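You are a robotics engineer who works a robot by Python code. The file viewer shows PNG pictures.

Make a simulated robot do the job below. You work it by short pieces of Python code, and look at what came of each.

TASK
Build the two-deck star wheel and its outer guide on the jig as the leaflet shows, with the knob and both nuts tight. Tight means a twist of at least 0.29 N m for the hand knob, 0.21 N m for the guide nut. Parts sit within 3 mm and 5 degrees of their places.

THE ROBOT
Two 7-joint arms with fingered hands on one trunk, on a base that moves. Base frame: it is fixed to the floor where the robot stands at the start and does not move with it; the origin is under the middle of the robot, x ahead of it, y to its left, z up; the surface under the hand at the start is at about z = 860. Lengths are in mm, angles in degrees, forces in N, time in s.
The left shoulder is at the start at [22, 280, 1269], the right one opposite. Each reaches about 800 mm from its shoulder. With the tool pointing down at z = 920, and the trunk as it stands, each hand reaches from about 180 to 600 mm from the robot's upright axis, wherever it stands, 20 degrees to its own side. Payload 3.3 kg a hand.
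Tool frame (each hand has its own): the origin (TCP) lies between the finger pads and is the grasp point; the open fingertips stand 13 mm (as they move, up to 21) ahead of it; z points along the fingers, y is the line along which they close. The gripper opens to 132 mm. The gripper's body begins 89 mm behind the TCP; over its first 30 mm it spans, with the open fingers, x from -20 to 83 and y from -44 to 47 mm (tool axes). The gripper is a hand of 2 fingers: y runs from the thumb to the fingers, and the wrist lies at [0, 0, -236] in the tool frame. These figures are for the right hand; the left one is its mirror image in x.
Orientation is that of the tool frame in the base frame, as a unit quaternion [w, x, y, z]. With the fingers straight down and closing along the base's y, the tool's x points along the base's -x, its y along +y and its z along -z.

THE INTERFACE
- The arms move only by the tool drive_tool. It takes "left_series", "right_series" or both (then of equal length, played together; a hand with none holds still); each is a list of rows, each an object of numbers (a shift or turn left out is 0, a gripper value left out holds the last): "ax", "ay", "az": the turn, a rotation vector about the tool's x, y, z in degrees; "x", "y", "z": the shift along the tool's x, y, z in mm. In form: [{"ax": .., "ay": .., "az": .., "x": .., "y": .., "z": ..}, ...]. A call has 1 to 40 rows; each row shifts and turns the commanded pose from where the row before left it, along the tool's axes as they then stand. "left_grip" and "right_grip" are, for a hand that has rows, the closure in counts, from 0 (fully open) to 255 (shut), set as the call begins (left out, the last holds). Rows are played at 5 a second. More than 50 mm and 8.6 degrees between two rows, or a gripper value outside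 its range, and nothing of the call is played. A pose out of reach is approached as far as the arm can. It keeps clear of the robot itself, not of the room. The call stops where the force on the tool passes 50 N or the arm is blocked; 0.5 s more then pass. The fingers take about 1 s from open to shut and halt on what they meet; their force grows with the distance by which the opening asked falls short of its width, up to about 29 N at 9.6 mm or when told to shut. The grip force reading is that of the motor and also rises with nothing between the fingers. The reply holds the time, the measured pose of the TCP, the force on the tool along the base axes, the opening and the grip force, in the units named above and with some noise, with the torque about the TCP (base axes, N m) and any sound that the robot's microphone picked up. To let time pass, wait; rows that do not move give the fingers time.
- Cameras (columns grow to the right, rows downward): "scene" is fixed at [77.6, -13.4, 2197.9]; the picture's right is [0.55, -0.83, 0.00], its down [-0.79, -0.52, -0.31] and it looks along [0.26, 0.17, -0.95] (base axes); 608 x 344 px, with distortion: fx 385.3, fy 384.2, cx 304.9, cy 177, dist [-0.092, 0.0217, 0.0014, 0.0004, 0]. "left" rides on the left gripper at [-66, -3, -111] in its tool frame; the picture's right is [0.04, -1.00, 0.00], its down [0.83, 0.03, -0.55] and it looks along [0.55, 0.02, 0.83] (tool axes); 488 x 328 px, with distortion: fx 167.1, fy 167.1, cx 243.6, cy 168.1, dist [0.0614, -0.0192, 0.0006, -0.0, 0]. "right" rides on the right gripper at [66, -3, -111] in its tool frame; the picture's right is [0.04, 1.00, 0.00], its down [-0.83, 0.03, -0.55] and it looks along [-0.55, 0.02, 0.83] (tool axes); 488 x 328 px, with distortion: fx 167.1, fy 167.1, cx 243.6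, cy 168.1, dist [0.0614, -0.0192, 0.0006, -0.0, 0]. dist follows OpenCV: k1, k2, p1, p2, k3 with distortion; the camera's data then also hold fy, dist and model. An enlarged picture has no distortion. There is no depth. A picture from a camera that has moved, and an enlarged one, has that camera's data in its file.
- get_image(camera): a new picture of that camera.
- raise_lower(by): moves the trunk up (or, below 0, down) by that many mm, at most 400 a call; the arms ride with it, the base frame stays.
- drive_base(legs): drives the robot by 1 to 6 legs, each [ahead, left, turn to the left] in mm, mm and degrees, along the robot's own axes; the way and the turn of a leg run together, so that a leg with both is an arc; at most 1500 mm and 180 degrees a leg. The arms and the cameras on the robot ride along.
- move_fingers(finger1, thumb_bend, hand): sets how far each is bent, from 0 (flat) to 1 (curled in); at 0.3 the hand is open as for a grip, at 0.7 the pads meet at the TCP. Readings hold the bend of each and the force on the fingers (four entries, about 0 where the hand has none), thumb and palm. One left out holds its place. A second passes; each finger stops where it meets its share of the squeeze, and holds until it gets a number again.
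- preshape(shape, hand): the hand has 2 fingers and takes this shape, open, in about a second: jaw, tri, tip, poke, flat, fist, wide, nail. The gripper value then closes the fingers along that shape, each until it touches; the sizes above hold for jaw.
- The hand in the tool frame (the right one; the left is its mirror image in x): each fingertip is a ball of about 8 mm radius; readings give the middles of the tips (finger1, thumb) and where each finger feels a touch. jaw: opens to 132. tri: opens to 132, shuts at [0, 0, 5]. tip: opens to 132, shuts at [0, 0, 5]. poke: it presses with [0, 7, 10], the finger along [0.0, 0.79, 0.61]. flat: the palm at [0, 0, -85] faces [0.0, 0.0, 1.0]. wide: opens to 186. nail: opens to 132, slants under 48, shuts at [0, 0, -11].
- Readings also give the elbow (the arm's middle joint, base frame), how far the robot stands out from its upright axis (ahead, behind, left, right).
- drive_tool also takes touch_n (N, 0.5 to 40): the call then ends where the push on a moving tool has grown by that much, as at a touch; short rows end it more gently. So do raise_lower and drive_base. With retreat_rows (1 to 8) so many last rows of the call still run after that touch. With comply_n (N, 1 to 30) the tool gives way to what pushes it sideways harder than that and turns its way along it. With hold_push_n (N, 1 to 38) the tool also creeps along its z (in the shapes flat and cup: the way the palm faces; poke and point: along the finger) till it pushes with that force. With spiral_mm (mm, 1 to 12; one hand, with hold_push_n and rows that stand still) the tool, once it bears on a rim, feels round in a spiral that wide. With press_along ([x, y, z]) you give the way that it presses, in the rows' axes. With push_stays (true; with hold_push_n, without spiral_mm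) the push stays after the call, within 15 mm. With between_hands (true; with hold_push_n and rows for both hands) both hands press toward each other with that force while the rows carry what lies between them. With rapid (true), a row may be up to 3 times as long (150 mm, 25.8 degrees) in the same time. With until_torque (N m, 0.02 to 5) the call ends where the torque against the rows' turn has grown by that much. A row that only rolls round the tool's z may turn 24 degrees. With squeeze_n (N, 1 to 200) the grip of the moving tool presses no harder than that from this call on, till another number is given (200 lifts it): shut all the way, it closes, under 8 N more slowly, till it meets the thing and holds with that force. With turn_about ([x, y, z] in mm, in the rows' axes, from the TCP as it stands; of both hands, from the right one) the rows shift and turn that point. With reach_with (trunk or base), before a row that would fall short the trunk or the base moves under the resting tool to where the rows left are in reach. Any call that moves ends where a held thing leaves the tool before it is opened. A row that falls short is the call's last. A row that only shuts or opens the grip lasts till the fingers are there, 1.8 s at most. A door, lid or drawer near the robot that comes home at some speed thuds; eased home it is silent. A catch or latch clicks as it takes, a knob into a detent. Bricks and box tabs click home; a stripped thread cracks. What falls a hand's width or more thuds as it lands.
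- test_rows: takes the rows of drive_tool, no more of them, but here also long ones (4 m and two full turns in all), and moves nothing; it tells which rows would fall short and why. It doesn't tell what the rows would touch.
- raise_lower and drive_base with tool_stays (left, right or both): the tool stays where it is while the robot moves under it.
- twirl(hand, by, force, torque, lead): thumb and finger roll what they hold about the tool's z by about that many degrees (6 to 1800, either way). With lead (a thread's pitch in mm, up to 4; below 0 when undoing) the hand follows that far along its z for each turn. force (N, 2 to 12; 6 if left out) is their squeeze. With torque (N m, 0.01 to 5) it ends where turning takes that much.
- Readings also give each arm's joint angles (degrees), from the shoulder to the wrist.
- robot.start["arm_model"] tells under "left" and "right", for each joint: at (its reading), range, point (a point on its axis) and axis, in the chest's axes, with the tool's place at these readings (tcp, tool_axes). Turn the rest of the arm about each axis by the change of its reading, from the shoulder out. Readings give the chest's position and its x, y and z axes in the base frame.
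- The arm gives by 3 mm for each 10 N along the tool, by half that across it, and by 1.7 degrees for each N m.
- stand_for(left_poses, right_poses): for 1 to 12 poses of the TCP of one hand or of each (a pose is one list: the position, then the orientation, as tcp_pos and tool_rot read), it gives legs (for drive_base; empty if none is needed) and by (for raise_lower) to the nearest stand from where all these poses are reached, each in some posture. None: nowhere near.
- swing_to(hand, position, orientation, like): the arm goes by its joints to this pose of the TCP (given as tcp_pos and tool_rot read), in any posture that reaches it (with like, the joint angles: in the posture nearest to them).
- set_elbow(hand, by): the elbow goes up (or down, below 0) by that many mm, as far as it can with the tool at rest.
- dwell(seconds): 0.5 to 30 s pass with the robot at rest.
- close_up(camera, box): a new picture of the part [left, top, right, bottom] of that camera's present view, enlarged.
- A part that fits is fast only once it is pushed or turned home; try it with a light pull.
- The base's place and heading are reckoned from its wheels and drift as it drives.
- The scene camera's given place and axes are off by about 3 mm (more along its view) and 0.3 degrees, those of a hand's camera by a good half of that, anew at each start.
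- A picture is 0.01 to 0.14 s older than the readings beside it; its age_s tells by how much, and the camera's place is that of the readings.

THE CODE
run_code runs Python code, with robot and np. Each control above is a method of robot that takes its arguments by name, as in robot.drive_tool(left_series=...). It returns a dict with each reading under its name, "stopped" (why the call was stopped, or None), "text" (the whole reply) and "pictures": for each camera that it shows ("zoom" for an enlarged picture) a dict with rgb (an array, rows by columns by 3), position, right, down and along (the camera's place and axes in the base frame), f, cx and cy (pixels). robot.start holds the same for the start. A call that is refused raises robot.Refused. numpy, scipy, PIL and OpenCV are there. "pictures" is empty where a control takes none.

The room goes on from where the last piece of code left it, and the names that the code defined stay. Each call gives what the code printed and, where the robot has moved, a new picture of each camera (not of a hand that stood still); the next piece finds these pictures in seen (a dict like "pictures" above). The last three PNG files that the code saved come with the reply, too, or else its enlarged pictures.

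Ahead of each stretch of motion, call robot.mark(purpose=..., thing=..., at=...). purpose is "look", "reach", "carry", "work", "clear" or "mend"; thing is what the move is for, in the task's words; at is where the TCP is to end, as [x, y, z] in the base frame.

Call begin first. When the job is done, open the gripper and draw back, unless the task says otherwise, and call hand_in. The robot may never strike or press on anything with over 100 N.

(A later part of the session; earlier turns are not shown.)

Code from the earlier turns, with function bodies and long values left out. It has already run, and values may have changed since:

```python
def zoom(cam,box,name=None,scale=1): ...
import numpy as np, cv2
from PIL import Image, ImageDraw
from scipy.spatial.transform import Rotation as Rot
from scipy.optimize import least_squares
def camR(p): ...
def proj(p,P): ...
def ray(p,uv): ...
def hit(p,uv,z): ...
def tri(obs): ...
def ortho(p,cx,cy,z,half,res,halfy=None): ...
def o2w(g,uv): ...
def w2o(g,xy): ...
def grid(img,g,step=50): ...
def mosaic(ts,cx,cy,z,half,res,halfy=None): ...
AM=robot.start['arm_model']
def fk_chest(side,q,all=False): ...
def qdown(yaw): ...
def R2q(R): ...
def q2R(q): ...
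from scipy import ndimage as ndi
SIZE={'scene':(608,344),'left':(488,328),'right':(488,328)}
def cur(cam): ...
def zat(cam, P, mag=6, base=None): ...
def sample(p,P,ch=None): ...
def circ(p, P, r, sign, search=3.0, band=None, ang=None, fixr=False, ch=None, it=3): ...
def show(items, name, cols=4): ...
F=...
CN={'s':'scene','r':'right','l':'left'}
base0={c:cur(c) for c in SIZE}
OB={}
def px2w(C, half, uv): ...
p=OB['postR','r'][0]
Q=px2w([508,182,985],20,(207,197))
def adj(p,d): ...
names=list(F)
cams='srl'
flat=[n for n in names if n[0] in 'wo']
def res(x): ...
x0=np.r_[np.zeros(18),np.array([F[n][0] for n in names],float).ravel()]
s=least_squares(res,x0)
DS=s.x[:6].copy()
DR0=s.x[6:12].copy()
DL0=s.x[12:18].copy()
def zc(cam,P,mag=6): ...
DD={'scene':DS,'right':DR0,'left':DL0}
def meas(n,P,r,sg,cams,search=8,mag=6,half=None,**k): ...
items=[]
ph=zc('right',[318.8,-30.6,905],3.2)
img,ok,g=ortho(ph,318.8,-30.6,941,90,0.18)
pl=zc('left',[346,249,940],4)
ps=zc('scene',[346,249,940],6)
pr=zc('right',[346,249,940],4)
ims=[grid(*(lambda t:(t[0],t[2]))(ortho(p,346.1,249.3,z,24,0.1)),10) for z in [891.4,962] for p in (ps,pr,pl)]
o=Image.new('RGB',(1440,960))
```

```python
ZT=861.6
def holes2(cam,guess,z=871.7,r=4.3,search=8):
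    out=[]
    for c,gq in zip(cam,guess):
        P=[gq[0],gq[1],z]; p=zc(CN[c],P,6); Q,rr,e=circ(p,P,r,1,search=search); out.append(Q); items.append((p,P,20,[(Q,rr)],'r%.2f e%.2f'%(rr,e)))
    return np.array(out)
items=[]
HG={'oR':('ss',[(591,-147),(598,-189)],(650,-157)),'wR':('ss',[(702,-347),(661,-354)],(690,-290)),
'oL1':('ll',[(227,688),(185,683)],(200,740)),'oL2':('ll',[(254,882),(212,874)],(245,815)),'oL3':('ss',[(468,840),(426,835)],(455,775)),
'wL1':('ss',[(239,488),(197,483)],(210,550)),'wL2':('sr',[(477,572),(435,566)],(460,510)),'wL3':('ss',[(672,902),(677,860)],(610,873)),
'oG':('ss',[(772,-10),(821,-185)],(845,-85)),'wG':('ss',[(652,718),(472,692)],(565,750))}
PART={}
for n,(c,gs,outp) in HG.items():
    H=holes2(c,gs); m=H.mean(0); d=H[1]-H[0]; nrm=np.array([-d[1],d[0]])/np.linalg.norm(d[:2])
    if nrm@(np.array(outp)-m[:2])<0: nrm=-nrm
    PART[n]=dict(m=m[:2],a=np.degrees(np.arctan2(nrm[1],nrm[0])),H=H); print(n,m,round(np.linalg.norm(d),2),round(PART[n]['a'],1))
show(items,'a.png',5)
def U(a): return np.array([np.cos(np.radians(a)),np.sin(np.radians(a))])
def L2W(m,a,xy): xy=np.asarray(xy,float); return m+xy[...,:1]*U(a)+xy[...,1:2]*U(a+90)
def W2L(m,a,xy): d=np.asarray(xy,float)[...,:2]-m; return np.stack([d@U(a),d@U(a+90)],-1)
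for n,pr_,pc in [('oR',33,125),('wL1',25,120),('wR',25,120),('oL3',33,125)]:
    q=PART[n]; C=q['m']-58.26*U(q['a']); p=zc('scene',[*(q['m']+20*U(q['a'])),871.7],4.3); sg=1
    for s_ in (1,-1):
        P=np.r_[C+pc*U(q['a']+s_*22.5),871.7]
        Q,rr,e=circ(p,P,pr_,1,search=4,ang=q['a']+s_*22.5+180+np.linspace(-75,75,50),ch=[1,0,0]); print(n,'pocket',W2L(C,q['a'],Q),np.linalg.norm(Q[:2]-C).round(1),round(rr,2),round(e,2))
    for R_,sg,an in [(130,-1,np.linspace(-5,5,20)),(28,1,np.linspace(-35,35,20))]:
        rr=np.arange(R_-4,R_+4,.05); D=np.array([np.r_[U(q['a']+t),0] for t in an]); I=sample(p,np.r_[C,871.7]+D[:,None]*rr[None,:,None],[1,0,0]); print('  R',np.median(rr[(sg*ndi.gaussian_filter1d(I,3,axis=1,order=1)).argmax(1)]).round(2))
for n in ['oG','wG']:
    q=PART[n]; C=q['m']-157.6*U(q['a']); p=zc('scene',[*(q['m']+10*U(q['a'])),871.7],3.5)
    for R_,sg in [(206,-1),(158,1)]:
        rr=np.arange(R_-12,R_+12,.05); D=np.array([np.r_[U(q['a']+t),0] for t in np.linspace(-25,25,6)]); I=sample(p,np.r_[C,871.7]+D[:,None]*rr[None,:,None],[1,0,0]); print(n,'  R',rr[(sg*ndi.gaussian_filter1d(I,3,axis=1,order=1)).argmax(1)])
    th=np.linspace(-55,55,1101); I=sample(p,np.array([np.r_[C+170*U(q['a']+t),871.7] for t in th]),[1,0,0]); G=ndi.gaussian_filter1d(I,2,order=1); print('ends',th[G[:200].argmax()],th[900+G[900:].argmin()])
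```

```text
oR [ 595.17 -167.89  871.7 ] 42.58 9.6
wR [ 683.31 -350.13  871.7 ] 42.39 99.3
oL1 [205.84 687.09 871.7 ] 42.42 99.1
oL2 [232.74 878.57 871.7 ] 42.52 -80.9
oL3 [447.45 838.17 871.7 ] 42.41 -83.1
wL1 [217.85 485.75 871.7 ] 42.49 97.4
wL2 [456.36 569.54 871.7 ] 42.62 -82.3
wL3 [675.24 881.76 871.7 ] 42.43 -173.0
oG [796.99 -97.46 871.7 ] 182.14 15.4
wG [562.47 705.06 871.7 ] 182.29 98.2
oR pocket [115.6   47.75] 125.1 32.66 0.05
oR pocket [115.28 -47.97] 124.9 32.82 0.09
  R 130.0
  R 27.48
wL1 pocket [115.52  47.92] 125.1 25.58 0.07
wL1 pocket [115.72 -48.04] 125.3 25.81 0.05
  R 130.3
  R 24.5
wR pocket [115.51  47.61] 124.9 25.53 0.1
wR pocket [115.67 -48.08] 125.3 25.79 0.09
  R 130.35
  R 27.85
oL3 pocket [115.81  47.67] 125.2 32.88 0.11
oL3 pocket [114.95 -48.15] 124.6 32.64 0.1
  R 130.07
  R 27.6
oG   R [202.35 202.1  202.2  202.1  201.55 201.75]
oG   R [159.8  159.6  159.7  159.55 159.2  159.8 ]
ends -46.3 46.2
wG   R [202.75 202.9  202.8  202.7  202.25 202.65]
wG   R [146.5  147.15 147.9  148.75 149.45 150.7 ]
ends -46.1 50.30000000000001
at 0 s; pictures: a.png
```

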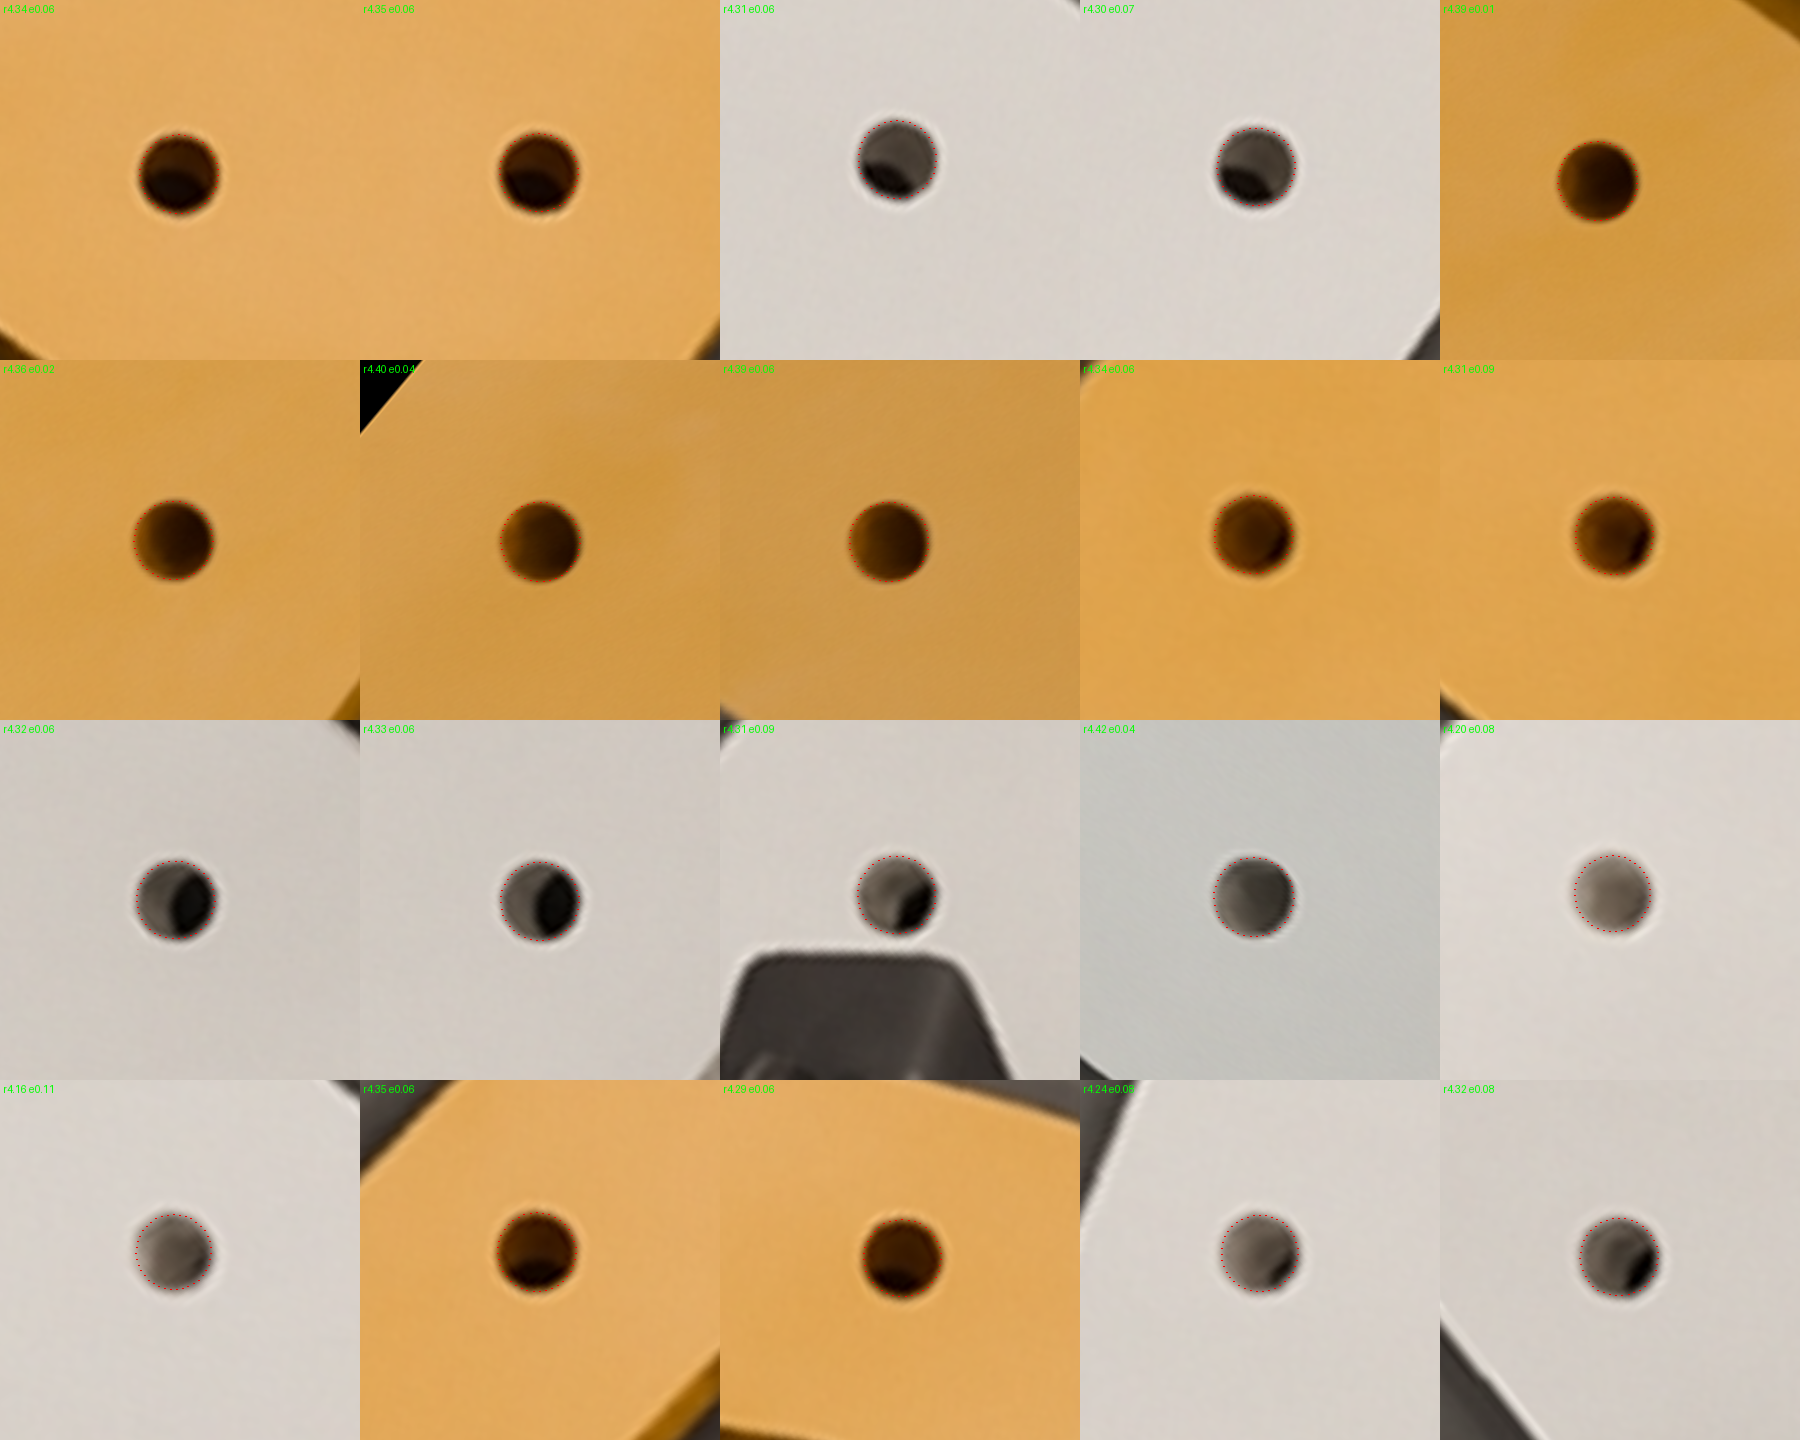

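```python
JC=np.array([346.1,249.3]); JA=8.15
def J2W(uv): return L2W(JC,JA,uv)
def W2J(xy): return W2L(JC,JA,xy)
def Rtool(side,phi,tilt=0):
    # tool z down; phi = world direction from TCP to the hand camera
    x=np.r_[U(phi if side=='right' else phi+180),0]; z=np.array([0,0,-1.]); return np.stack([x,np.cross(z,x),z],1)
def phi_of(side,R):
    x=R[:,0]*(1 if side=='right' else -1); return np.degrees(np.arctan2(x[1],x[0]))
def row(P0,R0,P1,R1):
    d=R0.T@(np.asarray(P1)-P0); a=np.degrees(Rot.from_matrix(R0.T@R1).as_rotvec())
    return dict(x=float(d[0]),y=float(d[1]),z=float(d[2]),ax=float(a[0]),ay=float(a[1]),az=float(a[2]))
ST=dict(robot.start)
def pose(side,r=None):
    r=r or ST; return np.array(r[side+'_tcp_pos'],float),q2R(r[side+'_tool_rot'])
P0,R0=pose('right')
r=robot.test_rows(right_series=[row(P0,R0,[318.8,-30.6,1000],Rtool('right',168)),dict(z=70.)])
print(r.keys()); print(r['text'])
r=robot.test_rows(right_series=[row(P0,R0,[346,249,1000],Rtool('right',188)),dict(z=70.)])
print(r['text'])
print('robot',W2J([0,0]))
for n,q in PART.items():
    off=57.24 if n[1]!='G' else (23.2 if n=='oG' else 20.1)
    q['g']=q['m']+off*U(q['a']); print(n,W2J(q['g']),round(q['a']-JA,1))
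OTH={'hub':([318.8,-30.6],-11.7),'disc':([311.7,-240.4],0),'knob':([440.5,-200.6],0),'nut1':([430.2,-399.3],0),'nut2':([887.6,-342.7],0),'slvR':([474.7,-331.2],0),'slvL':([289,621.6],0)}
for n,(a,b) in {'blkA':([599,-21.3],[557.5,-28.3]),'blkB':([487.3,-13.5],[445,-11.4]),'blkC':([509.8,-122.9],[467.7,-121]),'blkL':([356.2,657.2],[331.4,691.4])}.items():
    a=np.array(a);b=np.array(b);d=a-b; OTH[n]=((a+b)/2,np.degrees(np.arctan2(d[1],d[0]))+90)
for n,(m,a) in OTH.items():
    PART[n]=dict(m=np.array(m,float),g=np.array(m,float),a=a); print(n,W2J(m),round(a-JA,1))
print([W2J(e) for e in [(88,598),(134,290),(231,-293)]])
```

```text
dict_keys(['stopped', 'text', 'every row is in reach', 'right fingertips at the last pose, as now bent (base frame)', 'pictures'])
every row is in reach
right fingertips at the last pose, as now bent (base frame): [[333.0, 40.0, 926.0], [303.0, -105.0, 926.0]]
right hand would fall short: row 1, 2 (row 1: the arm would meet the robot's body; short by 279.0 mm and 8.0 degrees; no clear posture reaches the last pose from here; it does with the base 0.0 mm ahead and 300.0 to the left; with reach_with the robot looks for a place from which the rows are in reach)
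right fingertips at the last pose, as now bent (base frame): [[335.0, 320.0, 926.0], [356.0, 174.0, 926.0]]
robot [-377.95 -197.72]
oR [ 244.63 -446.79] 1.5
wR [ 247.65 -583.95] 91.2
oL1 [-77.77 510.49] 91.0
oL2 [-22.07 581.76] -89.1
oL3 [182.54 511.33] -91.3
wL1 [-92.68 309.47] 89.3
wL2 [154.08 244.13] -90.5
wL3 [358.25 580.56] -181.2
oG [ 420.19 -404.26] 7.2
wG [278.79 440.59] 90.0
hub [ -66.7 -273.2] -19.9
disc [-103.47 -479.88] -8.2
knob [  29.67 -458.74] -8.2
nut1 [  -8.7  -653.97] -8.2
nut2 [ 452.11 -662.79] -8.2
slvR [  45.01 -592.87] -8.2
slvL [ -3.74 376.63] -8.2
blkA [ 190.95 -304.24] 91.4
blkB [  81.73 -276.13] 79.0
blkC [  88.58 -387.72] 79.3
blkL [ 57.97 421.03] 27.8
[array([-206.06,  381.77]), array([-204.19,   70.36]), array([-190.82, -520.51])]
at 0 s; pictures: scene
```

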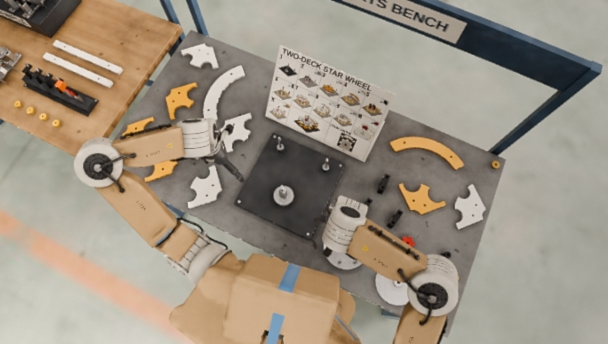

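```python
import time
CH=np.array([5,1.7,1267.8]); CR=np.array(robot.start['chest axes']).T
def fk_fast(side,q):
    m=AMn[side]; R=np.eye(3); t=np.zeros(3); pts=np.zeros((7,3)); axs=np.zeros((7,3))
    for i in range(7):
        a=m['axis'][i]; p=m['point'][i]; pts[i]=R@p+t; axs[i]=R@a
        th=np.radians(q[i]-m['at'][i]); K=m['K'][i]; Ri=np.eye(3)+np.sin(th)*K+(1-np.cos(th))*(K@K)
        t=R@(p-Ri@p)+t; R=R@Ri
    return R@m['tcp']+t,R@m['T'],pts,axs
AMn={}
for s_ in ['left','right']:
    m=AM[s_]; ax=np.array(m['axis']); ax/=np.linalg.norm(ax,axis=1,keepdims=True)
    AMn[s_]=dict(axis=ax,point=np.array(m['point']),at=np.array(m['at']),tcp=np.array(m['tcp']),T=np.array(m['tool_axes']).T,rng=np.array(m['range']),K=[np.array([[0,-a[2],a[1]],[a[2],0,-a[0]],[-a[1],a[0],0]]) for a in ax])
def ik(side,P,R,q0,it=60,free7=True,null=0.15):
    # P,R in chest frame
    q=np.array(q0,float); rng=AMn[side]['rng'].copy()
    if free7: rng[6]=[-1e4,1e4]
    mid=rng.mean(1); hw=(rng[:,1]-rng[:,0])/2
    for k in range(it):
        p,T,pts,axs=fk_fast(side,q)
        e=np.r_[P-p,200*Rot.from_matrix(R@T.T).as_rotvec()]
        J=np.vstack([np.cross(axs,p-pts).T,200*axs.T])
        n=np.linalg.norm(e); e=e*min(1,60/max(n,1e-9))
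        Ji=J.T@np.linalg.inv(J@J.T+25*np.eye(6))
        u=(q-mid)/hw; g=-null*u**5*(k<it-8)
        dq=Ji@e+(np.eye(7)-Ji@J)@g
        q=np.clip(q+np.degrees(dq),rng[:,0],rng[:,1])
    p,T,pts,axs=fk_fast(side,q); err=np.linalg.norm(np.r_[P-p,200*Rot.from_matrix(R@T.T).as_rotvec()])
    return q,err,pts
t0=time.time()
for z in [880,1030]:
    print('z',z,' J7 at camera direction 180; cols y')
    ys=list(range(100,-851,-100)); print('     ',' '.join('%9d'%y for y in ys))
    for x in range(600,-101,-100):
        o=[]
        for y in ys:
            q,err,pts=ik('right',CR.T@(np.array([x,y,z])-CH),CR.T@Rtool('right',180),AM['right']['at'])
            o.append('%4d/%4d'%(q[6],pts[3][2]) if err<1.5 else '        .')
        print('%5d'%x,' '.join(o))
print(time.time()-t0)
t0=time.time(); r=robot.test_rows(right_series=[row(P0,R0,[500,-280,880],Rtool('right',180))]); print(r['text'],time.time()-t0)
```

```text
z 880  J7 at camera direction 180; cols y
            100         0      -100      -200      -300      -400      -500      -600      -700      -800
  600         .         .         .         .         .         .         .         .         .         .
  500         .         .         .   40/ -25   30/ -22   15/ -30         .         .         .         .
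  400         .   71/ -20   75/  -5   68/  -2   54/  -6   35/ -11   14/ -16  -11/ -33         .         .
  300         .   99/  -4   99/   4   89/   0   71/  -8   47/ -15   22/ -17   -2/ -19  -23/ -40         .
  200         .  123/  -3  125/   3  115/  -2   89/ -17   53/ -24   24/  -3    0/   1  -25/ -15         .
  100         .         .  157/ -14         .         .         .   15/  44   -3/  44  -21/  24  -29/ -62
    0         .         .         .         .         .         .   -7/  76  -17/  64  -29/  39   -7/  -5
 -100         .         .         .         .         .         .  -31/ 108  -35/  70  -48/  22         .
z 1030  J7 at camera direction 180; cols y
            100         0      -100      -200      -300      -400      -500      -600      -700      -800
  600         .         .         .         .         .         .         .         .         .         .
  500         .         .   63/  79   50/  90   38/  89   19/  76         .         .         .         .
  400         .   84/ 106   84/ 121   76/ 121   61/ 111   41/  96   17/  82  -14/  62         .         .
  300         .  109/ 134  108/ 141   98/ 133   80/ 112   55/  81         .         .         .         .
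  200         .  133/ 150  135/ 156         .         .         .   32/  77    9/ 137         . -127/  11
  100         .         .         .         .         .         .   23/ 150    0/ 148  -16/ 135  -28/  74
    0         .         .         .         .         .         .         .         .         .         .
 -100         .         .         .         .         .         .         .         .         .         .
7.822869539260864
every row is in reach
right fingertips at the last pose, as now bent (base frame): [[499.0, -208.0, 876.0], [499.0, -356.0, 876.0]] 0.1745896339416504
at 0 s; pictures: scene
```

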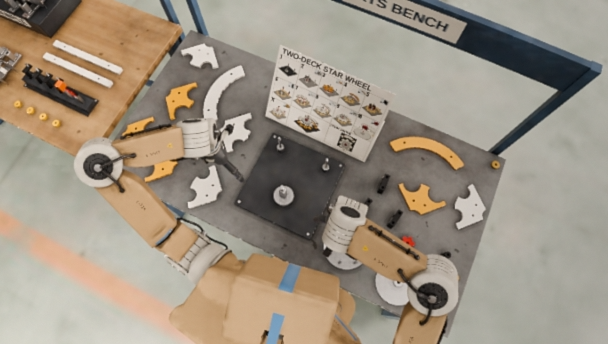

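```python
def chain(P0,R0,wps):
    rows=[]
    for P,R in wps: rows.append(row(P0,R0,P,R)); P0,R0=np.asarray(P,float),R
    return rows
def tst(side,wps):
    r=robot.test_rows(**{side+'_series':chain(*pose(side),wps)}); return 'every row is in reach' in r['text'],r['text']
SH=np.array([22,-280.])
t0=time.time()
for z in [880,1020]:
    rs=[200,250,300,350,450,500,525,550,575]
    print('z',z,'   ',' '.join('%4d'%r_ for r_ in rs))
    for az in [60,45,30,15,0,-20,-40,-60,-80,-100,-120]:
        o=[]
        for r_ in rs:
            wps=[(np.r_[SH+400*U(a),1030],Rtool('right',180+min(a,0)*0.5)) for a in np.linspace(45,az,5)]
            wps.append((np.r_[SH+r_*U(az),z],wps[-1][1]))
            ok,tx=tst('right',wps); o.append('  ok' if ok else '   .')
        print('az %5d'%az,' '.join(o))
print(time.time()-t0)
```

```text
z 880      200  250  300  350  450  500  525  550  575
az    60    .    .    .    .    .    .    .    .    .
az    45   ok   ok   ok   ok    .    .    .    .    .
az    30   ok   ok   ok   ok   ok    .    .    .    .
az    15   ok   ok   ok   ok   ok   ok    .    .    .
az     0   ok   ok   ok   ok   ok   ok    .    .    .
az   -20   ok   ok   ok   ok   ok   ok    .    .    .
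az   -40   ok   ok   ok   ok   ok   ok    .    .    .
az   -60    .    .    .    .    .    .    .    .    .
az   -80    .    .    .    .    .    .    .    .    .
az  -100    .    .    .    .    .    .    .    .    .
az  -120    .    .    .    .    .    .    .    .    .
z 1020      200  250  300  350  450  500  525  550  575
az    60    .    .    .    .    .    .    .    .    .
az    45    .    .   ok   ok    .    .    .    .    .
az    30    .   ok   ok   ok   ok    .    .    .    .
az    15    .   ok   ok   ok   ok   ok   ok    .    .
az     0    .   ok   ok   ok   ok   ok    .    .    .
az   -20    .   ok   ok   ok   ok   ok    .    .    .
az   -40    .    .    .    .   ok   ok    .    .    .
az   -60    .    .    .    .    .    .    .    .    .
az   -80    .    .    .    .    .    .    .    .    .
az  -100    .    .    .    .    .    .    .    .    .
az  -120    .    .    .    .    .    .    .    .    .
63.013660192489624
at 0 s; pictures: scene
```

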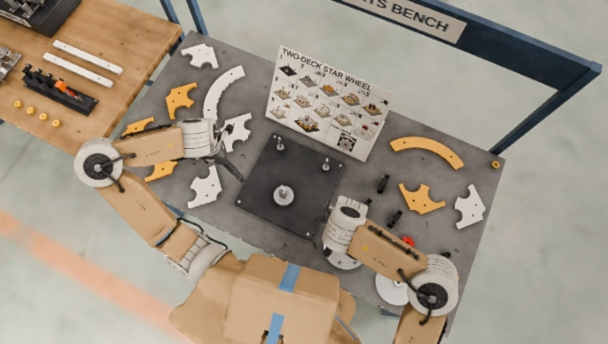

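```python
for az,zz in [(-60,1030),(-80,1030),(-80,950),(-60,950)]:
    wps=[(np.r_[SH+400*U(a),zz],Rtool('right',180+min(a,0)*0.5)) for a in np.linspace(45,az,8)]
    print(az,zz,tst('right',wps)[1])
SL=np.array([22,280.])
for z in [880,1020]:
    rs=[200,250,300,350,450,500,525]
    print('z',z,'   ',' '.join('%4d'%r_ for r_ in rs))
    for az in [-45,-30,-15,0,20,40,60,80,100]:
        o=[]
        for r_ in rs:
            wps=[(np.r_[SL+rr*U(a),1030],Rtool('left',f)) for a,f,rr in zip(np.linspace(28,az,5),np.linspace(20,130+az*.8,5),np.linspace(330,400,5))]
            wps.append((np.r_[SL+r_*U(az),z],wps[-1][1]))
            ok,tx=tst('left',wps); o.append('  ok' if ok else '   .')
        print('az %5d'%az,' '.join(o))
```

```text
-60 1030 right hand would fall short: row 7, 8 (row 7: joint 3, 5 at its end (1 is at the shoulder); short by 22.0 mm and 1.0 degrees; another posture of the arm reaches the last pose; with reach_with the robot looks for a place from which the rows are in reach)
right fingertips at the last pose, as now bent (base frame): [[258.0, -564.0, 1026.0], [184.0, -692.0, 1026.0]]
-80 1030 right hand would fall short: row 6, 7, 8 (row 6: joint 3, 5 at its end (1 is at the shoulder); short by 14.0 mm and 1.0 degrees; another posture of the arm reaches the last pose; with reach_with the robot looks for a place from which the rows are in reach)
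right fingertips at the last pose, as now bent (base frame): [[138.0, -619.0, 1026.0], [43.0, -732.0, 1025.0]]
-80 950 right hand would fall short: row 7, 8 (row 7: joint 3, 5 at its end (1 is at the shoulder); short by 65.0 mm and 5.0 degrees; another posture of the arm reaches the last pose; with reach_with the robot looks for a place from which the rows are in reach)
right fingertips at the last pose, as now bent (base frame): [[138.0, -619.0, 946.0], [43.0, -732.0, 945.0]]
-60 950 right hand would fall short: row 8 (row 8: joint 3, 5 at its end (1 is at the shoulder); short by 48.0 mm and 3.0 degrees; another posture of the arm reaches the last pose; with reach_with the robot looks for a place from which the rows are in reach)
right fingertips at the last pose, as now bent (base frame): [[258.0, -564.0, 946.0], [184.0, -692.0, 946.0]]
z 880      200  250  300  350  450  500  525
az   -45    .    .    .    .    .    .    .
az   -30    .    .    .    .    .    .    .
az   -15    .    .    .    .    .    .    .
az     0    .    .    .    .    .    .    .
az    20   ok   ok   ok   ok    .    .    .
az    40   ok   ok   ok   ok   ok    .    .
az    60   ok   ok   ok   ok   ok    .    .
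az    80   ok   ok   ok   ok   ok   ok   ok
az   100   ok   ok   ok   ok   ok   ok    .
z 1020      200  250  300  350  450  500  525
az   -45    .    .    .    .    .    .    .
az   -30    .    .    .    .    .    .    .
az   -15    .    .    .    .    .    .    .
az     0    .    .    .    .    .    .    .
az    20    .   ok   ok   ok   ok    .    .
az    40    .   ok   ok   ok   ok   ok   ok
az    60    .   ok   ok   ok   ok   ok   ok
az    80    .   ok   ok   ok   ok   ok   ok
az   100    .    .    .   ok   ok   ok   ok
at 0 s; pictures: scene
```

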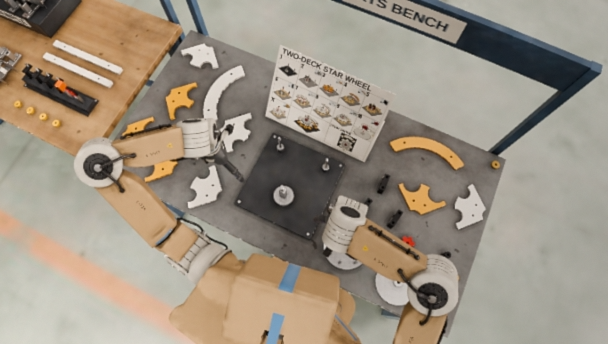

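```python
def reachmap(side,up,zs=(880,1010),azs=[45,30,15,0,-20,-40,-60,-80,-100],rs=[200,250,300,350,400,425,450,475,500,525]):
    sg=1 if side=='right' else -1; S=np.array([22,-280.*sg])
    for z in zs:
        print(side,'up',up,'z',z,' '.join('%4d'%r_ for r_ in rs))
        for az in azs:
            o=[]
            for r_ in rs:
                if side=='right': wps=[(np.r_[S+380*U(a),1010-up],Rtool('right',180+min(a,0)*0.5)) for a in np.linspace(40,az,6)]
                else: wps=[(np.r_[S+330*U(35),1010-up],Rtool('left',100))]+[(np.r_[S+380*U(-a),1010-up],Rtool('left',180-min(a,0)*0.5)) for a in np.linspace(-35,az,5)]
                wps.append((np.r_[S+r_*U(az*sg),z-up],wps[-1][1]))
                ok,tx=tst(side,wps); o.append('  ok' if ok else '   .')
            print('             az %5d'%az,' '.join(o))
reachmap('right',200,rs=[200,300,400,425,450,475,500])
```

```text
right up 200 z 880  200  300  400  425  450  475  500
             az    45   ok   ok    .    .    .    .    .
             az    30   ok   ok   ok    .    .    .    .
             az    15   ok   ok   ok   ok    .    .    .
             az     0   ok   ok   ok   ok    .    .    .
             az   -20   ok   ok   ok   ok    .    .    .
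             az   -40   ok   ok   ok   ok    .    .    .
             az   -60   ok   ok   ok   ok    .    .    .
             az   -80   ok   ok   ok   ok    .    .    .
             az  -100    .   ok   ok    .    .    .    .
right up 200 z 1010  200  300  400  425  450  475  500
             az    45   ok   ok   ok    .    .    .    .
             az    30   ok   ok   ok   ok   ok    .    .
             az    15   ok   ok   ok   ok   ok   ok    .
             az     0   ok   ok   ok   ok   ok   ok   ok
             az   -20   ok   ok   ok   ok   ok   ok   ok
             az   -40   ok   ok   ok   ok   ok   ok   ok
             az   -60   ok   ok   ok   ok   ok   ok   ok
             az   -80   ok   ok   ok   ok   ok   ok   ok
             az  -100   ok   ok   ok   ok   ok    .    .
at 0 s; pictures: scene
```

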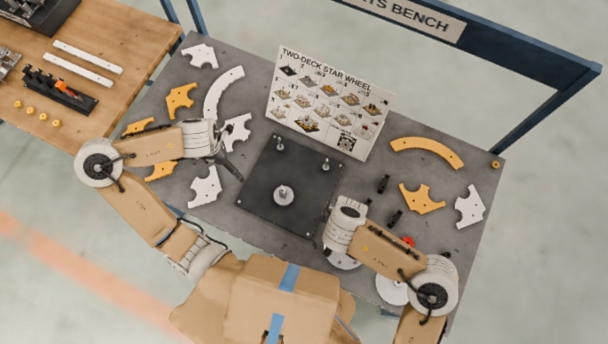

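```python
reachmap('right',120,rs=[200,300,425,450,475,500,525],azs=[30,0,-40,-60,-80,-100])
reachmap('left',200,zs=(880,),rs=[200,300,400,450],azs=[30,0,-20,-40,-60,-80,-100])
```

```text
right up 120 z 880  200  300  425  450  475  500  525
             az    30   ok   ok   ok   ok    .    .    .
             az     0   ok   ok   ok   ok   ok    .    .
             az   -40   ok   ok   ok   ok   ok    .    .
             az   -60   ok   ok   ok   ok   ok    .    .
             az   -80   ok   ok   ok   ok   ok    .    .
             az  -100   ok   ok   ok   ok    .    .    .
right up 120 z 1010  200  300  425  450  475  500  525
             az    30   ok   ok   ok   ok   ok    .    .
             az     0   ok   ok   ok   ok   ok   ok    .
             az   -40   ok   ok   ok   ok   ok   ok    .
             az   -60   ok   ok   ok   ok   ok   ok   ok
             az   -80   ok   ok   ok   ok   ok   ok   ok
             az  -100   ok   ok   ok   ok   ok   ok   ok
left up 200 z 880  200  300  400  450
             az    30    .    .    .    .
             az     0    .    .    .    .
             az   -20    .    .    .    .
             az   -40    .    .    .    .
             az   -60    .    .    .    .
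             az   -80    .    .    .    .
             az  -100    .    .    .    .
at 0 s; pictures: scene
```

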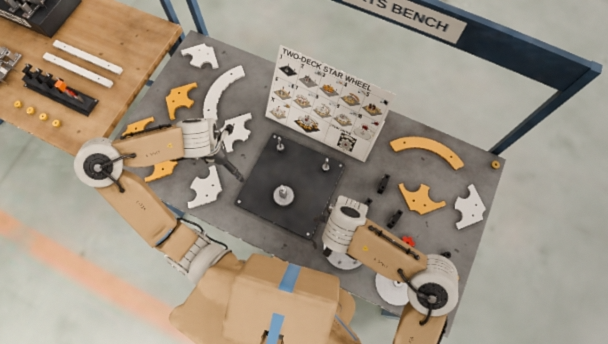

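```python
def rmax(up,az,z=880,zc_=None,phi=None):
    best=None
    for r_ in range(470,561,10):
        wps=[(np.r_[SH+380*U(a),890],Rtool('right',180+min(a,0)*0.5)) for a in np.linspace(40,az,6)]
        wps.append((np.r_[SH+r_*U(az),z-up],wps[-1][1]))
        wps.append((np.r_[SH+r_*U(az),z-up+50],wps[-1][1]))
        ok,tx=tst('right',wps)
        if ok: best=r_
        else: return best,tx[:150]
    return best,''
for up in [120,80,40,0,-50]:
    for az in [-50,-70,-90]:
        print(up,az,rmax(up,az))
```

```text
120 -50 (490, 'right hand would fall short: row 7 (row 7: joint 3 at its end (1 is at the shoulder); short by 7.0 mm and 0.0 degrees; another posture of the arm reac')
120 -70 (490, 'right hand would fall short: row 7 (row 7: the arm is stretched; short by 6.0 mm and 0.0 degrees; another posture of the arm reaches the last pose; wi')
120 -90 (490, 'right hand would fall short: row 7 (row 7: the arm is stretched; short by 7.0 mm and 0.0 degrees; another posture of the arm reaches the last pose; wi')
80 -50 (510, 'right hand would fall short: row 7 (row 7: joint 3 at its end (1 is at the shoulder); short by 12.0 mm and 0.0 degrees; another posture of the arm rea')
80 -70 (510, 'right hand would fall short: row 7 (row 7: the arm is stretched; short by 7.0 mm and 0.0 degrees; another posture of the arm reaches the last pose; wi')
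80 -90 (510, 'right hand would fall short: row 7 (row 7: the arm is stretched; short by 28.0 mm and 0.0 degrees; another posture of the arm reaches the last pose; w')
40 -50 (520, 'right hand would fall short: row 7, 8 (row 7: joint 3 at its end (1 is at the shoulder); short by 12.0 mm and 0.0 degrees; another posture of the arm ')
40 -70 (530, 'right hand would fall short: row 7 (row 7: joint 3 at its end (1 is at the shoulder); short by 10.0 mm and 0.0 degrees; another posture of the arm rea')
40 -90 (510, 'right hand would fall short: row 7 (row 7: joint 3 at its end (1 is at the shoulder); short by 9.0 mm and 0.0 degrees; another posture of the arm reac')
0 -50 (520, 'right hand would fall short: row 7, 8 (row 7: joint 3 at its end (1 is at the shoulder); short by 10.0 mm and 0.0 degrees; another posture of the arm ')
0 -70 (520, 'right hand would fall short: row 8 (row 8: joint 3, 4 at its end (1 is at the shoulder); short by 15.0 mm and 0.0 degrees; another posture of the arm ')
0 -90 (530, 'right hand would fall short: row 7 (row 7: joint 3 at its end (1 is at the shoulder); short by 8.0 mm and 0.0 degrees; another posture of the arm reac')
-50 -50 (510, 'right hand would fall short: row 8 (row 8: joint 3 at its end (1 is at the shoulder); short by 42.0 mm and 0.0 degrees; another posture of the arm rea')
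-50 -70 (None, 'right hand would fall short: row 8 (row 8: joint 3, 5 at its end (1 is at the shoulder); short by 38.0 mm and 0.0 degrees; another posture of the arm ')
-50 -90 (550, 'right hand would fall short: row 7 (row 7: the arm is stretched; short by 10.0 mm and 0.0 degrees; another posture of the arm reaches the last pose; w')
at 0 s; pictures: scene
```

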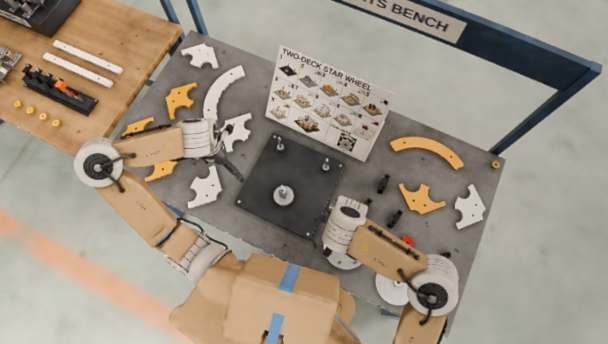

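```python
def upd(r):
    global ST
    if 'right_tcp_pos' in r or 'left_tcp_pos' in r: ST={**ST,**{k:v for k,v in r.items() if k not in('pictures',)}}
    return r
def brief(side,r=None):
    r=r or ST; P,R=pose(side,r); tl=np.degrees(R[:2,2])
    print('t%.1f'%r['t'],side,P,'phi %.2f'%phi_of(side,R),'tilt',tl,'F',r[side+'_force'],'T',r[side+'_torque'],'w',r[side+'_gripper_width'],'g',r[side+'_grip_force'],'\n    J',r[side+'_joint angles'],'tips',r[side+'_fingertips'],'stop:',r['stopped'],{k:v for k,v in r.items() if 'sound' in k or 'hear' in k})
def wrap(a): return (a+180)%360-180
def plan(side,wps,step=42,rot=8.0,blend=40,start=None,ease=True):
    # wps: [(P,phi)], phi continuous from the present one; returns poses of the rows
    P0,R0=start or pose(side); f0=phi_of(side,R0)
    K=[np.r_[P0,f0]]+[np.r_[np.asarray(P,float),f] for P,f in wps]; K=np.array(K)
    pts=[K[0]]
    for i in range(1,len(K)-1):
        a,b,c=K[i-1],K[i],K[i+1]; la=np.linalg.norm((b-a)[:3]); lc=np.linalg.norm((c-b)[:3])
        s=b+(a-b)*min(.5,blend/max(la,1e-6)); e=b+(c-b)*min(.5,blend/max(lc,1e-6))
        for t in np.linspace(0,1,12): pts.append((1-t)**2*s+2*t*(1-t)*b+t*t*e)
    pts.append(K[-1]); pts=np.array(pts); d=np.diff(pts,axis=0)
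    c=np.r_[0,np.cumsum(np.maximum(np.linalg.norm(d[:,:3],axis=1)/step,np.abs(d[:,3])/rot)+1e-9)]
    T=c[-1]
    if ease and T>1.2:
        n=int(np.ceil(T+1.1)); w=np.ones(n); w[0]=.5; w[-1]=.4
    else: n=max(1,int(np.ceil(T))); w=np.ones(n)
    s=np.cumsum(w)/w.sum()*T
    Q=np.stack([np.interp(s,c,pts[:,k]) for k in range(4)],1)
    return [(q[:3],Rtool(side,q[3])) for q in Q],(P0,R0)
def near(side,phi):
    f0=phi_of(side,pose(side)[1]); return f0+wrap(phi-f0)
def check(side,wps,**k):
    ps,st=plan(side,wps,**k); rows=chain(*st,ps)
    if len(rows)>40: ps=ps[1::2]+([ps[-1]] if len(ps)%2 else []); rows=chain(*st,ps)
    r=robot.test_rows(**{side+'_series':rows}); return 'every row is in reach' in r['text'],r['text'].split('\n')[0],len(rows)
def G(w): return float(np.clip(round(255*(1-w/132.)),0,255))
def go(side,wps,grip=None,step=42,rot=8.0,blend=40,ease=True,test=True,tail=0,quiet=False,**kw):
    ps,st=plan(side,wps,step,rot,blend,ease=ease); rows=chain(*st,ps)+[dict(x=0.)]*tail
    assert len(rows)<=40,len(rows)
    if test:
        t=robot.test_rows(**{side+'_series':rows})['text']
        assert 'every row is in reach' in t,t
    a={side+'_series':rows}
    if grip is not None: a[side+'_grip']=grip
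    r=upd(robot.drive_tool(**a,**kw))
    if not quiet: brief(side)
    return r
# hand camera mounts: offset in the camera's own axes
MT={}
for c,D in [('right',DR0),('left',DL0)]:
    Rc=camR(base0[c]); MT[c]=np.r_[Rc@D[:3],Rc@D[3:]]
def mount(p,m):
    q=dict(p); Rc=camR(p); q['position']=p['position']+Rc.T@m[:3]
    Rn=(Rot.from_rotvec(np.radians(Rc.T@m[3:])).as_matrix()@Rc.T).T; q['right'],q['down'],q['along']=Rn; return q
class View:
    def __init__(s,cam,n=4):
        s.cam=cam; ps=[cur(cam) for i in range(n)]; s.raw=dict(ps[-1]); s.spread=np.std([p['position'] for p in ps],0)
        for k in ['position','right','down','along']: s.raw[k]=np.mean([p[k] for p in ps],0)
        s.p=s.fix(s.raw); s.st=dict(ST)
    def fix(s,p):
        q=dict(p)
        for k in ['position','right','down','along']: q[k]=s.raw[k]
        return adj(q,DS) if s.cam=='scene' else mount(q,MT[s.cam])
    def z(s,P,mag=6): return s.fix(zat(s.cam,P,mag,s.p))
    def sees(s,P,m=4):
        P=np.asarray(P,float); u,v=proj(s.p,P); W,H=SIZE[s.cam]; d=(P-s.p['position']); return d@s.p['along']>0.5*np.linalg.norm(d) and m<u<W-m and m<v<H-m
    def circ(s,P,r,sg,search=4,mag=None,lab='',**k):
        P=np.array(P,float); dist=(P-s.p['position'])@s.p['along']; W,H=SIZE[s.cam]
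        if mag is None: mag=float(np.clip(H/(2.5*(r+search+1)*s.p['f']/dist),1,6))
        p=s.z(P,mag); Q,rr,e=circ(p,P,r,sg,search=search,**k); items.append((p,P,max(r*1.3+search,10),[(Q,rr)],'%s r%.2f e%.2f'%(lab,rr,e)))
        return Q,rr,e
ps=[cur('right') for i in range(8)]
print(np.std([p['position'] for p in ps],0),np.degrees(np.std([p['along'] for p in ps],0)))
print(robot.get_image(camera='right').keys())
print(MT)
print(check('right',[([318.8,-30.6,1010],near('right',168.3)),([318.8,-30.6,938],near('right',168.3))]))
```

```text
[0. 0. 0.] [0. 0. 0.]
dict_keys(['stopped', 'text', 'taken', 'pictures'])
{'right': array([-0.22,  1.29,  2.55, -0.12, -0.05,  0.17]), 'left': array([-0.27,  2.74,  0.32, -0.19,  0.08,  0.07])}
(True, 'every row is in reach', 7)
at 0 s; pictures: scene
```

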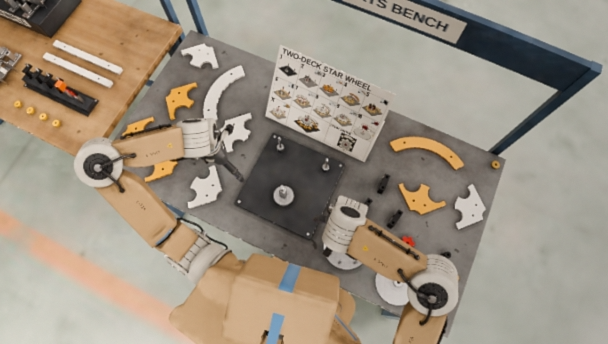

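```python
View.__init__.__defaults__=(1,)
robot.mark(purpose='reach',thing='hub',at=[318.8,-30.6,938])
r=go('right',[([318.8,-30.6,985],near('right',168.3))],grip=G(62))
print(r['text'])
v=View('right'); items=[]
Image.fromarray(v.z([318.8,-30.6,910],1.6)['rgb']).resize((976,656)).save('a.png')
```

```text
t2.5 right [316.5 -33.  987.7] phi 168.18 tilt [0.14 0.22] F [1.0, 0.6, -0.4] T [0.01, 0.03, -0.01] w 61.9 g 0.0 
    J [112.3, -5.0, -109.6, 101.3, -64.6, 16.8, 118.3] tips [[0.7, 38.6, 4.5], [-0.5, -39.2, 5.0]] stop: None {}
t: 2.5
left_tcp_pos: [269.0, 409.8, 1124.1]
left_tool_rot: [-0.001, 0.0, 1.0, -0.002]
left_force: [0.3, 0.4, 0.6]
left_torque: [-0.03, 0.02, -0.01]
left_gripper_width: 131.8
left_grip_force: 0.1
left_shape: jaw
left_bend: [0.3, 0.3]
left_finger forces: [0.0, 0.0, 0.0, 0.1, 0.0, 0.0]
left_fingertips: [[-0.2, 73.4, 4.8], [0.2, -75.6, 6.1]]
left_joint angles: [-5.6, 131.3, 17.9, 128.2, -67.6, 36.4, -125.3]
left_elbow: [67.9, 495.4, 1462.7]
right_tcp_pos: [316.5, -33.0, 987.7]
right_tool_rot: [0.001, 0.103, 0.995, 0.002]
right_force: [1.0, 0.6, -0.4]
right_torque: [0.01, 0.03, -0.01]
right_gripper_width: 61.9
right_grip_force: 0.0
right_shape: jaw
right_bend: [0.51, 0.51]
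right_finger forces: [0.0, 0.0, 0.1, 0.1, 0.0, 0.0]
right_fingertips: [[0.7, 38.6, 4.5], [-0.5, -39.2, 5.0]]
right_joint angles: [112.3, -5.0, -109.6, 101.3, -64.6, 16.8, 118.3]
right_elbow: [292.2, -226.1, 1369.7]
right joints allow a turn about the tool's z of: [60.0, -170.0]
trunk travel left (down, up): [-550.0, 211.0]
robot x, y, heading: [0.4, -1.2, 0.1]
stands out: [361.0, 280.0, 572.0, 334.0]
chest position: [5.2, 1.5, 1267.7]
chest axes: [[0.9999, 0.0, -0.0134], [0.0, 1.0, -0.0019], [0.0134, 0.0019, 0.9999]]
at 2 s; pictures: scene, right, a.png
```

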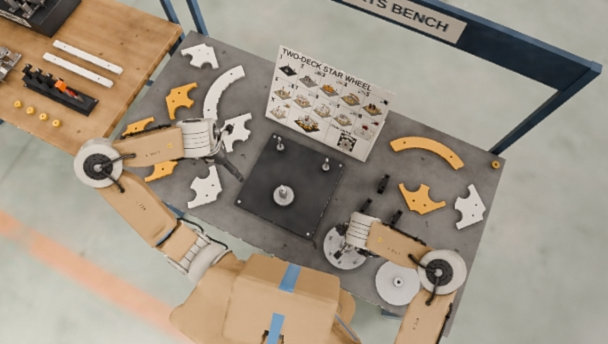

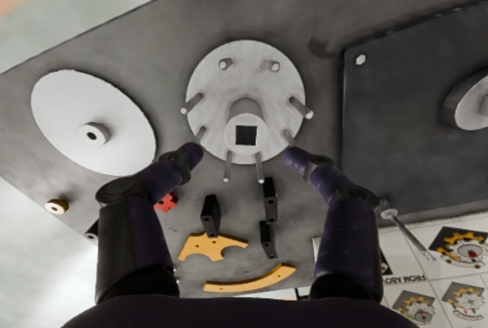

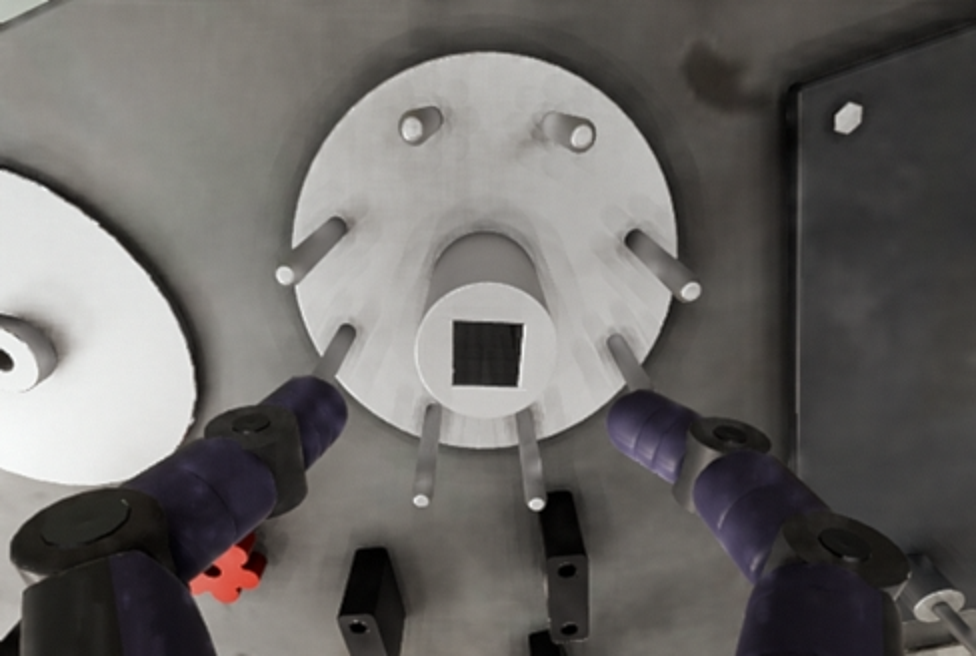

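```python
VIEWS={}; OBS=[]; PTS={}
def addview(name,cam,raw,stand): VIEWS[name]=dict(cam=cam,raw={k:np.array(raw[k]) for k in ['position','right','down','along']},stand=stand)
def addobs(vn,pn,p,Q,sig=0.0004):
    d=camR(p)@(np.asarray(Q)-p['position']); OBS.append((vn,pn,d/np.linalg.norm(d),sig))
    if pn not in PTS: PTS[pn]=O2W(np.array(Q,float),VIEWS[vn]['stand'])
STANDS={0:np.zeros(3)}; STAND=0   # world = Rz(th)*(odo-JC)+JC+(dx,dy)
def O2W(P,st=None):
    d=STANDS[STAND if st is None else st]; P=np.array(P,float); P[...,:2]=L2W(JC+d[:2],d[2],P[...,:2]-JC); return P
def W2O(P,st=None):
    d=STANDS[STAND if st is None else st]; P=np.array(P,float); P[...,:2]=W2L(JC+d[:2],d[2],P[...,:2])+JC; return P
for c in 'srl': addview('0'+c,CN[c],base0[CN[c]],0)
for (n,c),o in OB.items():
    if n=='postR' and c=='r': continue
    addobs('0'+c,n,o[0],o[2],0.0002 if c=='s' else 0.0004)
for n,X in zip(names,s.x[18:].reshape(-1,3)): PTS[n]=X.copy()
def hubpins(C,a,z): return np.array([np.r_[np.array(C)+62*U(a+90*k+s_*20),z] for k in range(4) for s_ in(-1,1)])
HP=hubpins([318.8,-30.6],-11.7,941)
items=[]
for i,P in enumerate(HP):
    Q,rr,e=circ(ph,P,2.2,-1,search=2.5); 
    if e<0.15: addobs('0r','hp%d'%i,ph,Q,0.0005)
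    print('start',i,Q,round(rr,2),round(e,2))
addview('1r','right',v.raw,0)
for i,P in enumerate(HP):
    if i in(2,7): continue
    Q,rr,e=v.circ(P,2.2,-1,search=2.5,lab='hp%d'%i); print(i,Q,round(rr,2),round(e,2))
    if e<0.15: addobs('1r','hp%d'%i,v.p,Q)
for n,P,r_,sg in [('b2',PTS['b2'],4.4,-1),('boss',[318.8,-30.6,941],22,-1),('hubdisc',[318.8,-30.6,871.6],78,-1),('oRa',PTS['oRa'],4.3,1),('oRb',PTS['oRb'],4.3,1),('oGa',PTS['oGa'],4.3,1),('colR',PTS['colR'],12,-1)]:
    Q,rr,e=v.circ(P,r_,sg,lab=n); print(n,Q,round(rr,2),round(e,2))
    if n in PTS and e<0.2: addobs('1r',n,v.p,Q,0.0004)
show(items,'a.png',5)
```

```text
start 0 [370.78 -63.38 941.  ] 2.6 0.1
start 1 [379.31 -21.89 941.  ] 2.71 0.13
start 2 [350.88  21.89 941.  ] 2.64 0.08
start 3 [309.26  30.65 941.  ] 2.44 0.06
start 4 [265.65   2.05 941.  ] 2.38 0.1
start 5 [257.04 -39.39 941.  ] 2.31 0.09
start 6 [285.59 -83.15 941.  ] 2.39 0.06
start 7 [327.01 -91.92 941.  ] 2.56 0.1
0 [369.7 -64.3 941. ] 2.57 0.05
1 [378.42 -23.1  941.  ] 2.59 0.05
3 [308.78  29.36 941.  ] 2.53 0.05
4 [265.12   0.89 941.  ] 2.54 0.05
5 [256.51 -40.69 941.  ] 2.24 0.11
6 [284.82 -84.05 941.  ] 2.48 0.05
b2 [280.37 101.97 876.05] 4.41 0.13
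boss [318.09 -31.76 941.  ] 22.05 0.0
hubdisc [317.43 -31.66 871.6 ] 77.7 0.06
oRa [ 589.25 -148.36  871.92] 4.38 0.04
oRb [ 595.97 -190.1   871.92] 4.38 0.04
oGa [769.77 -12.02 871.92] 4.31 0.06
colR [514.11 179.02 901.59] 12.12 0.11
at 2 s; pictures: a.png
```

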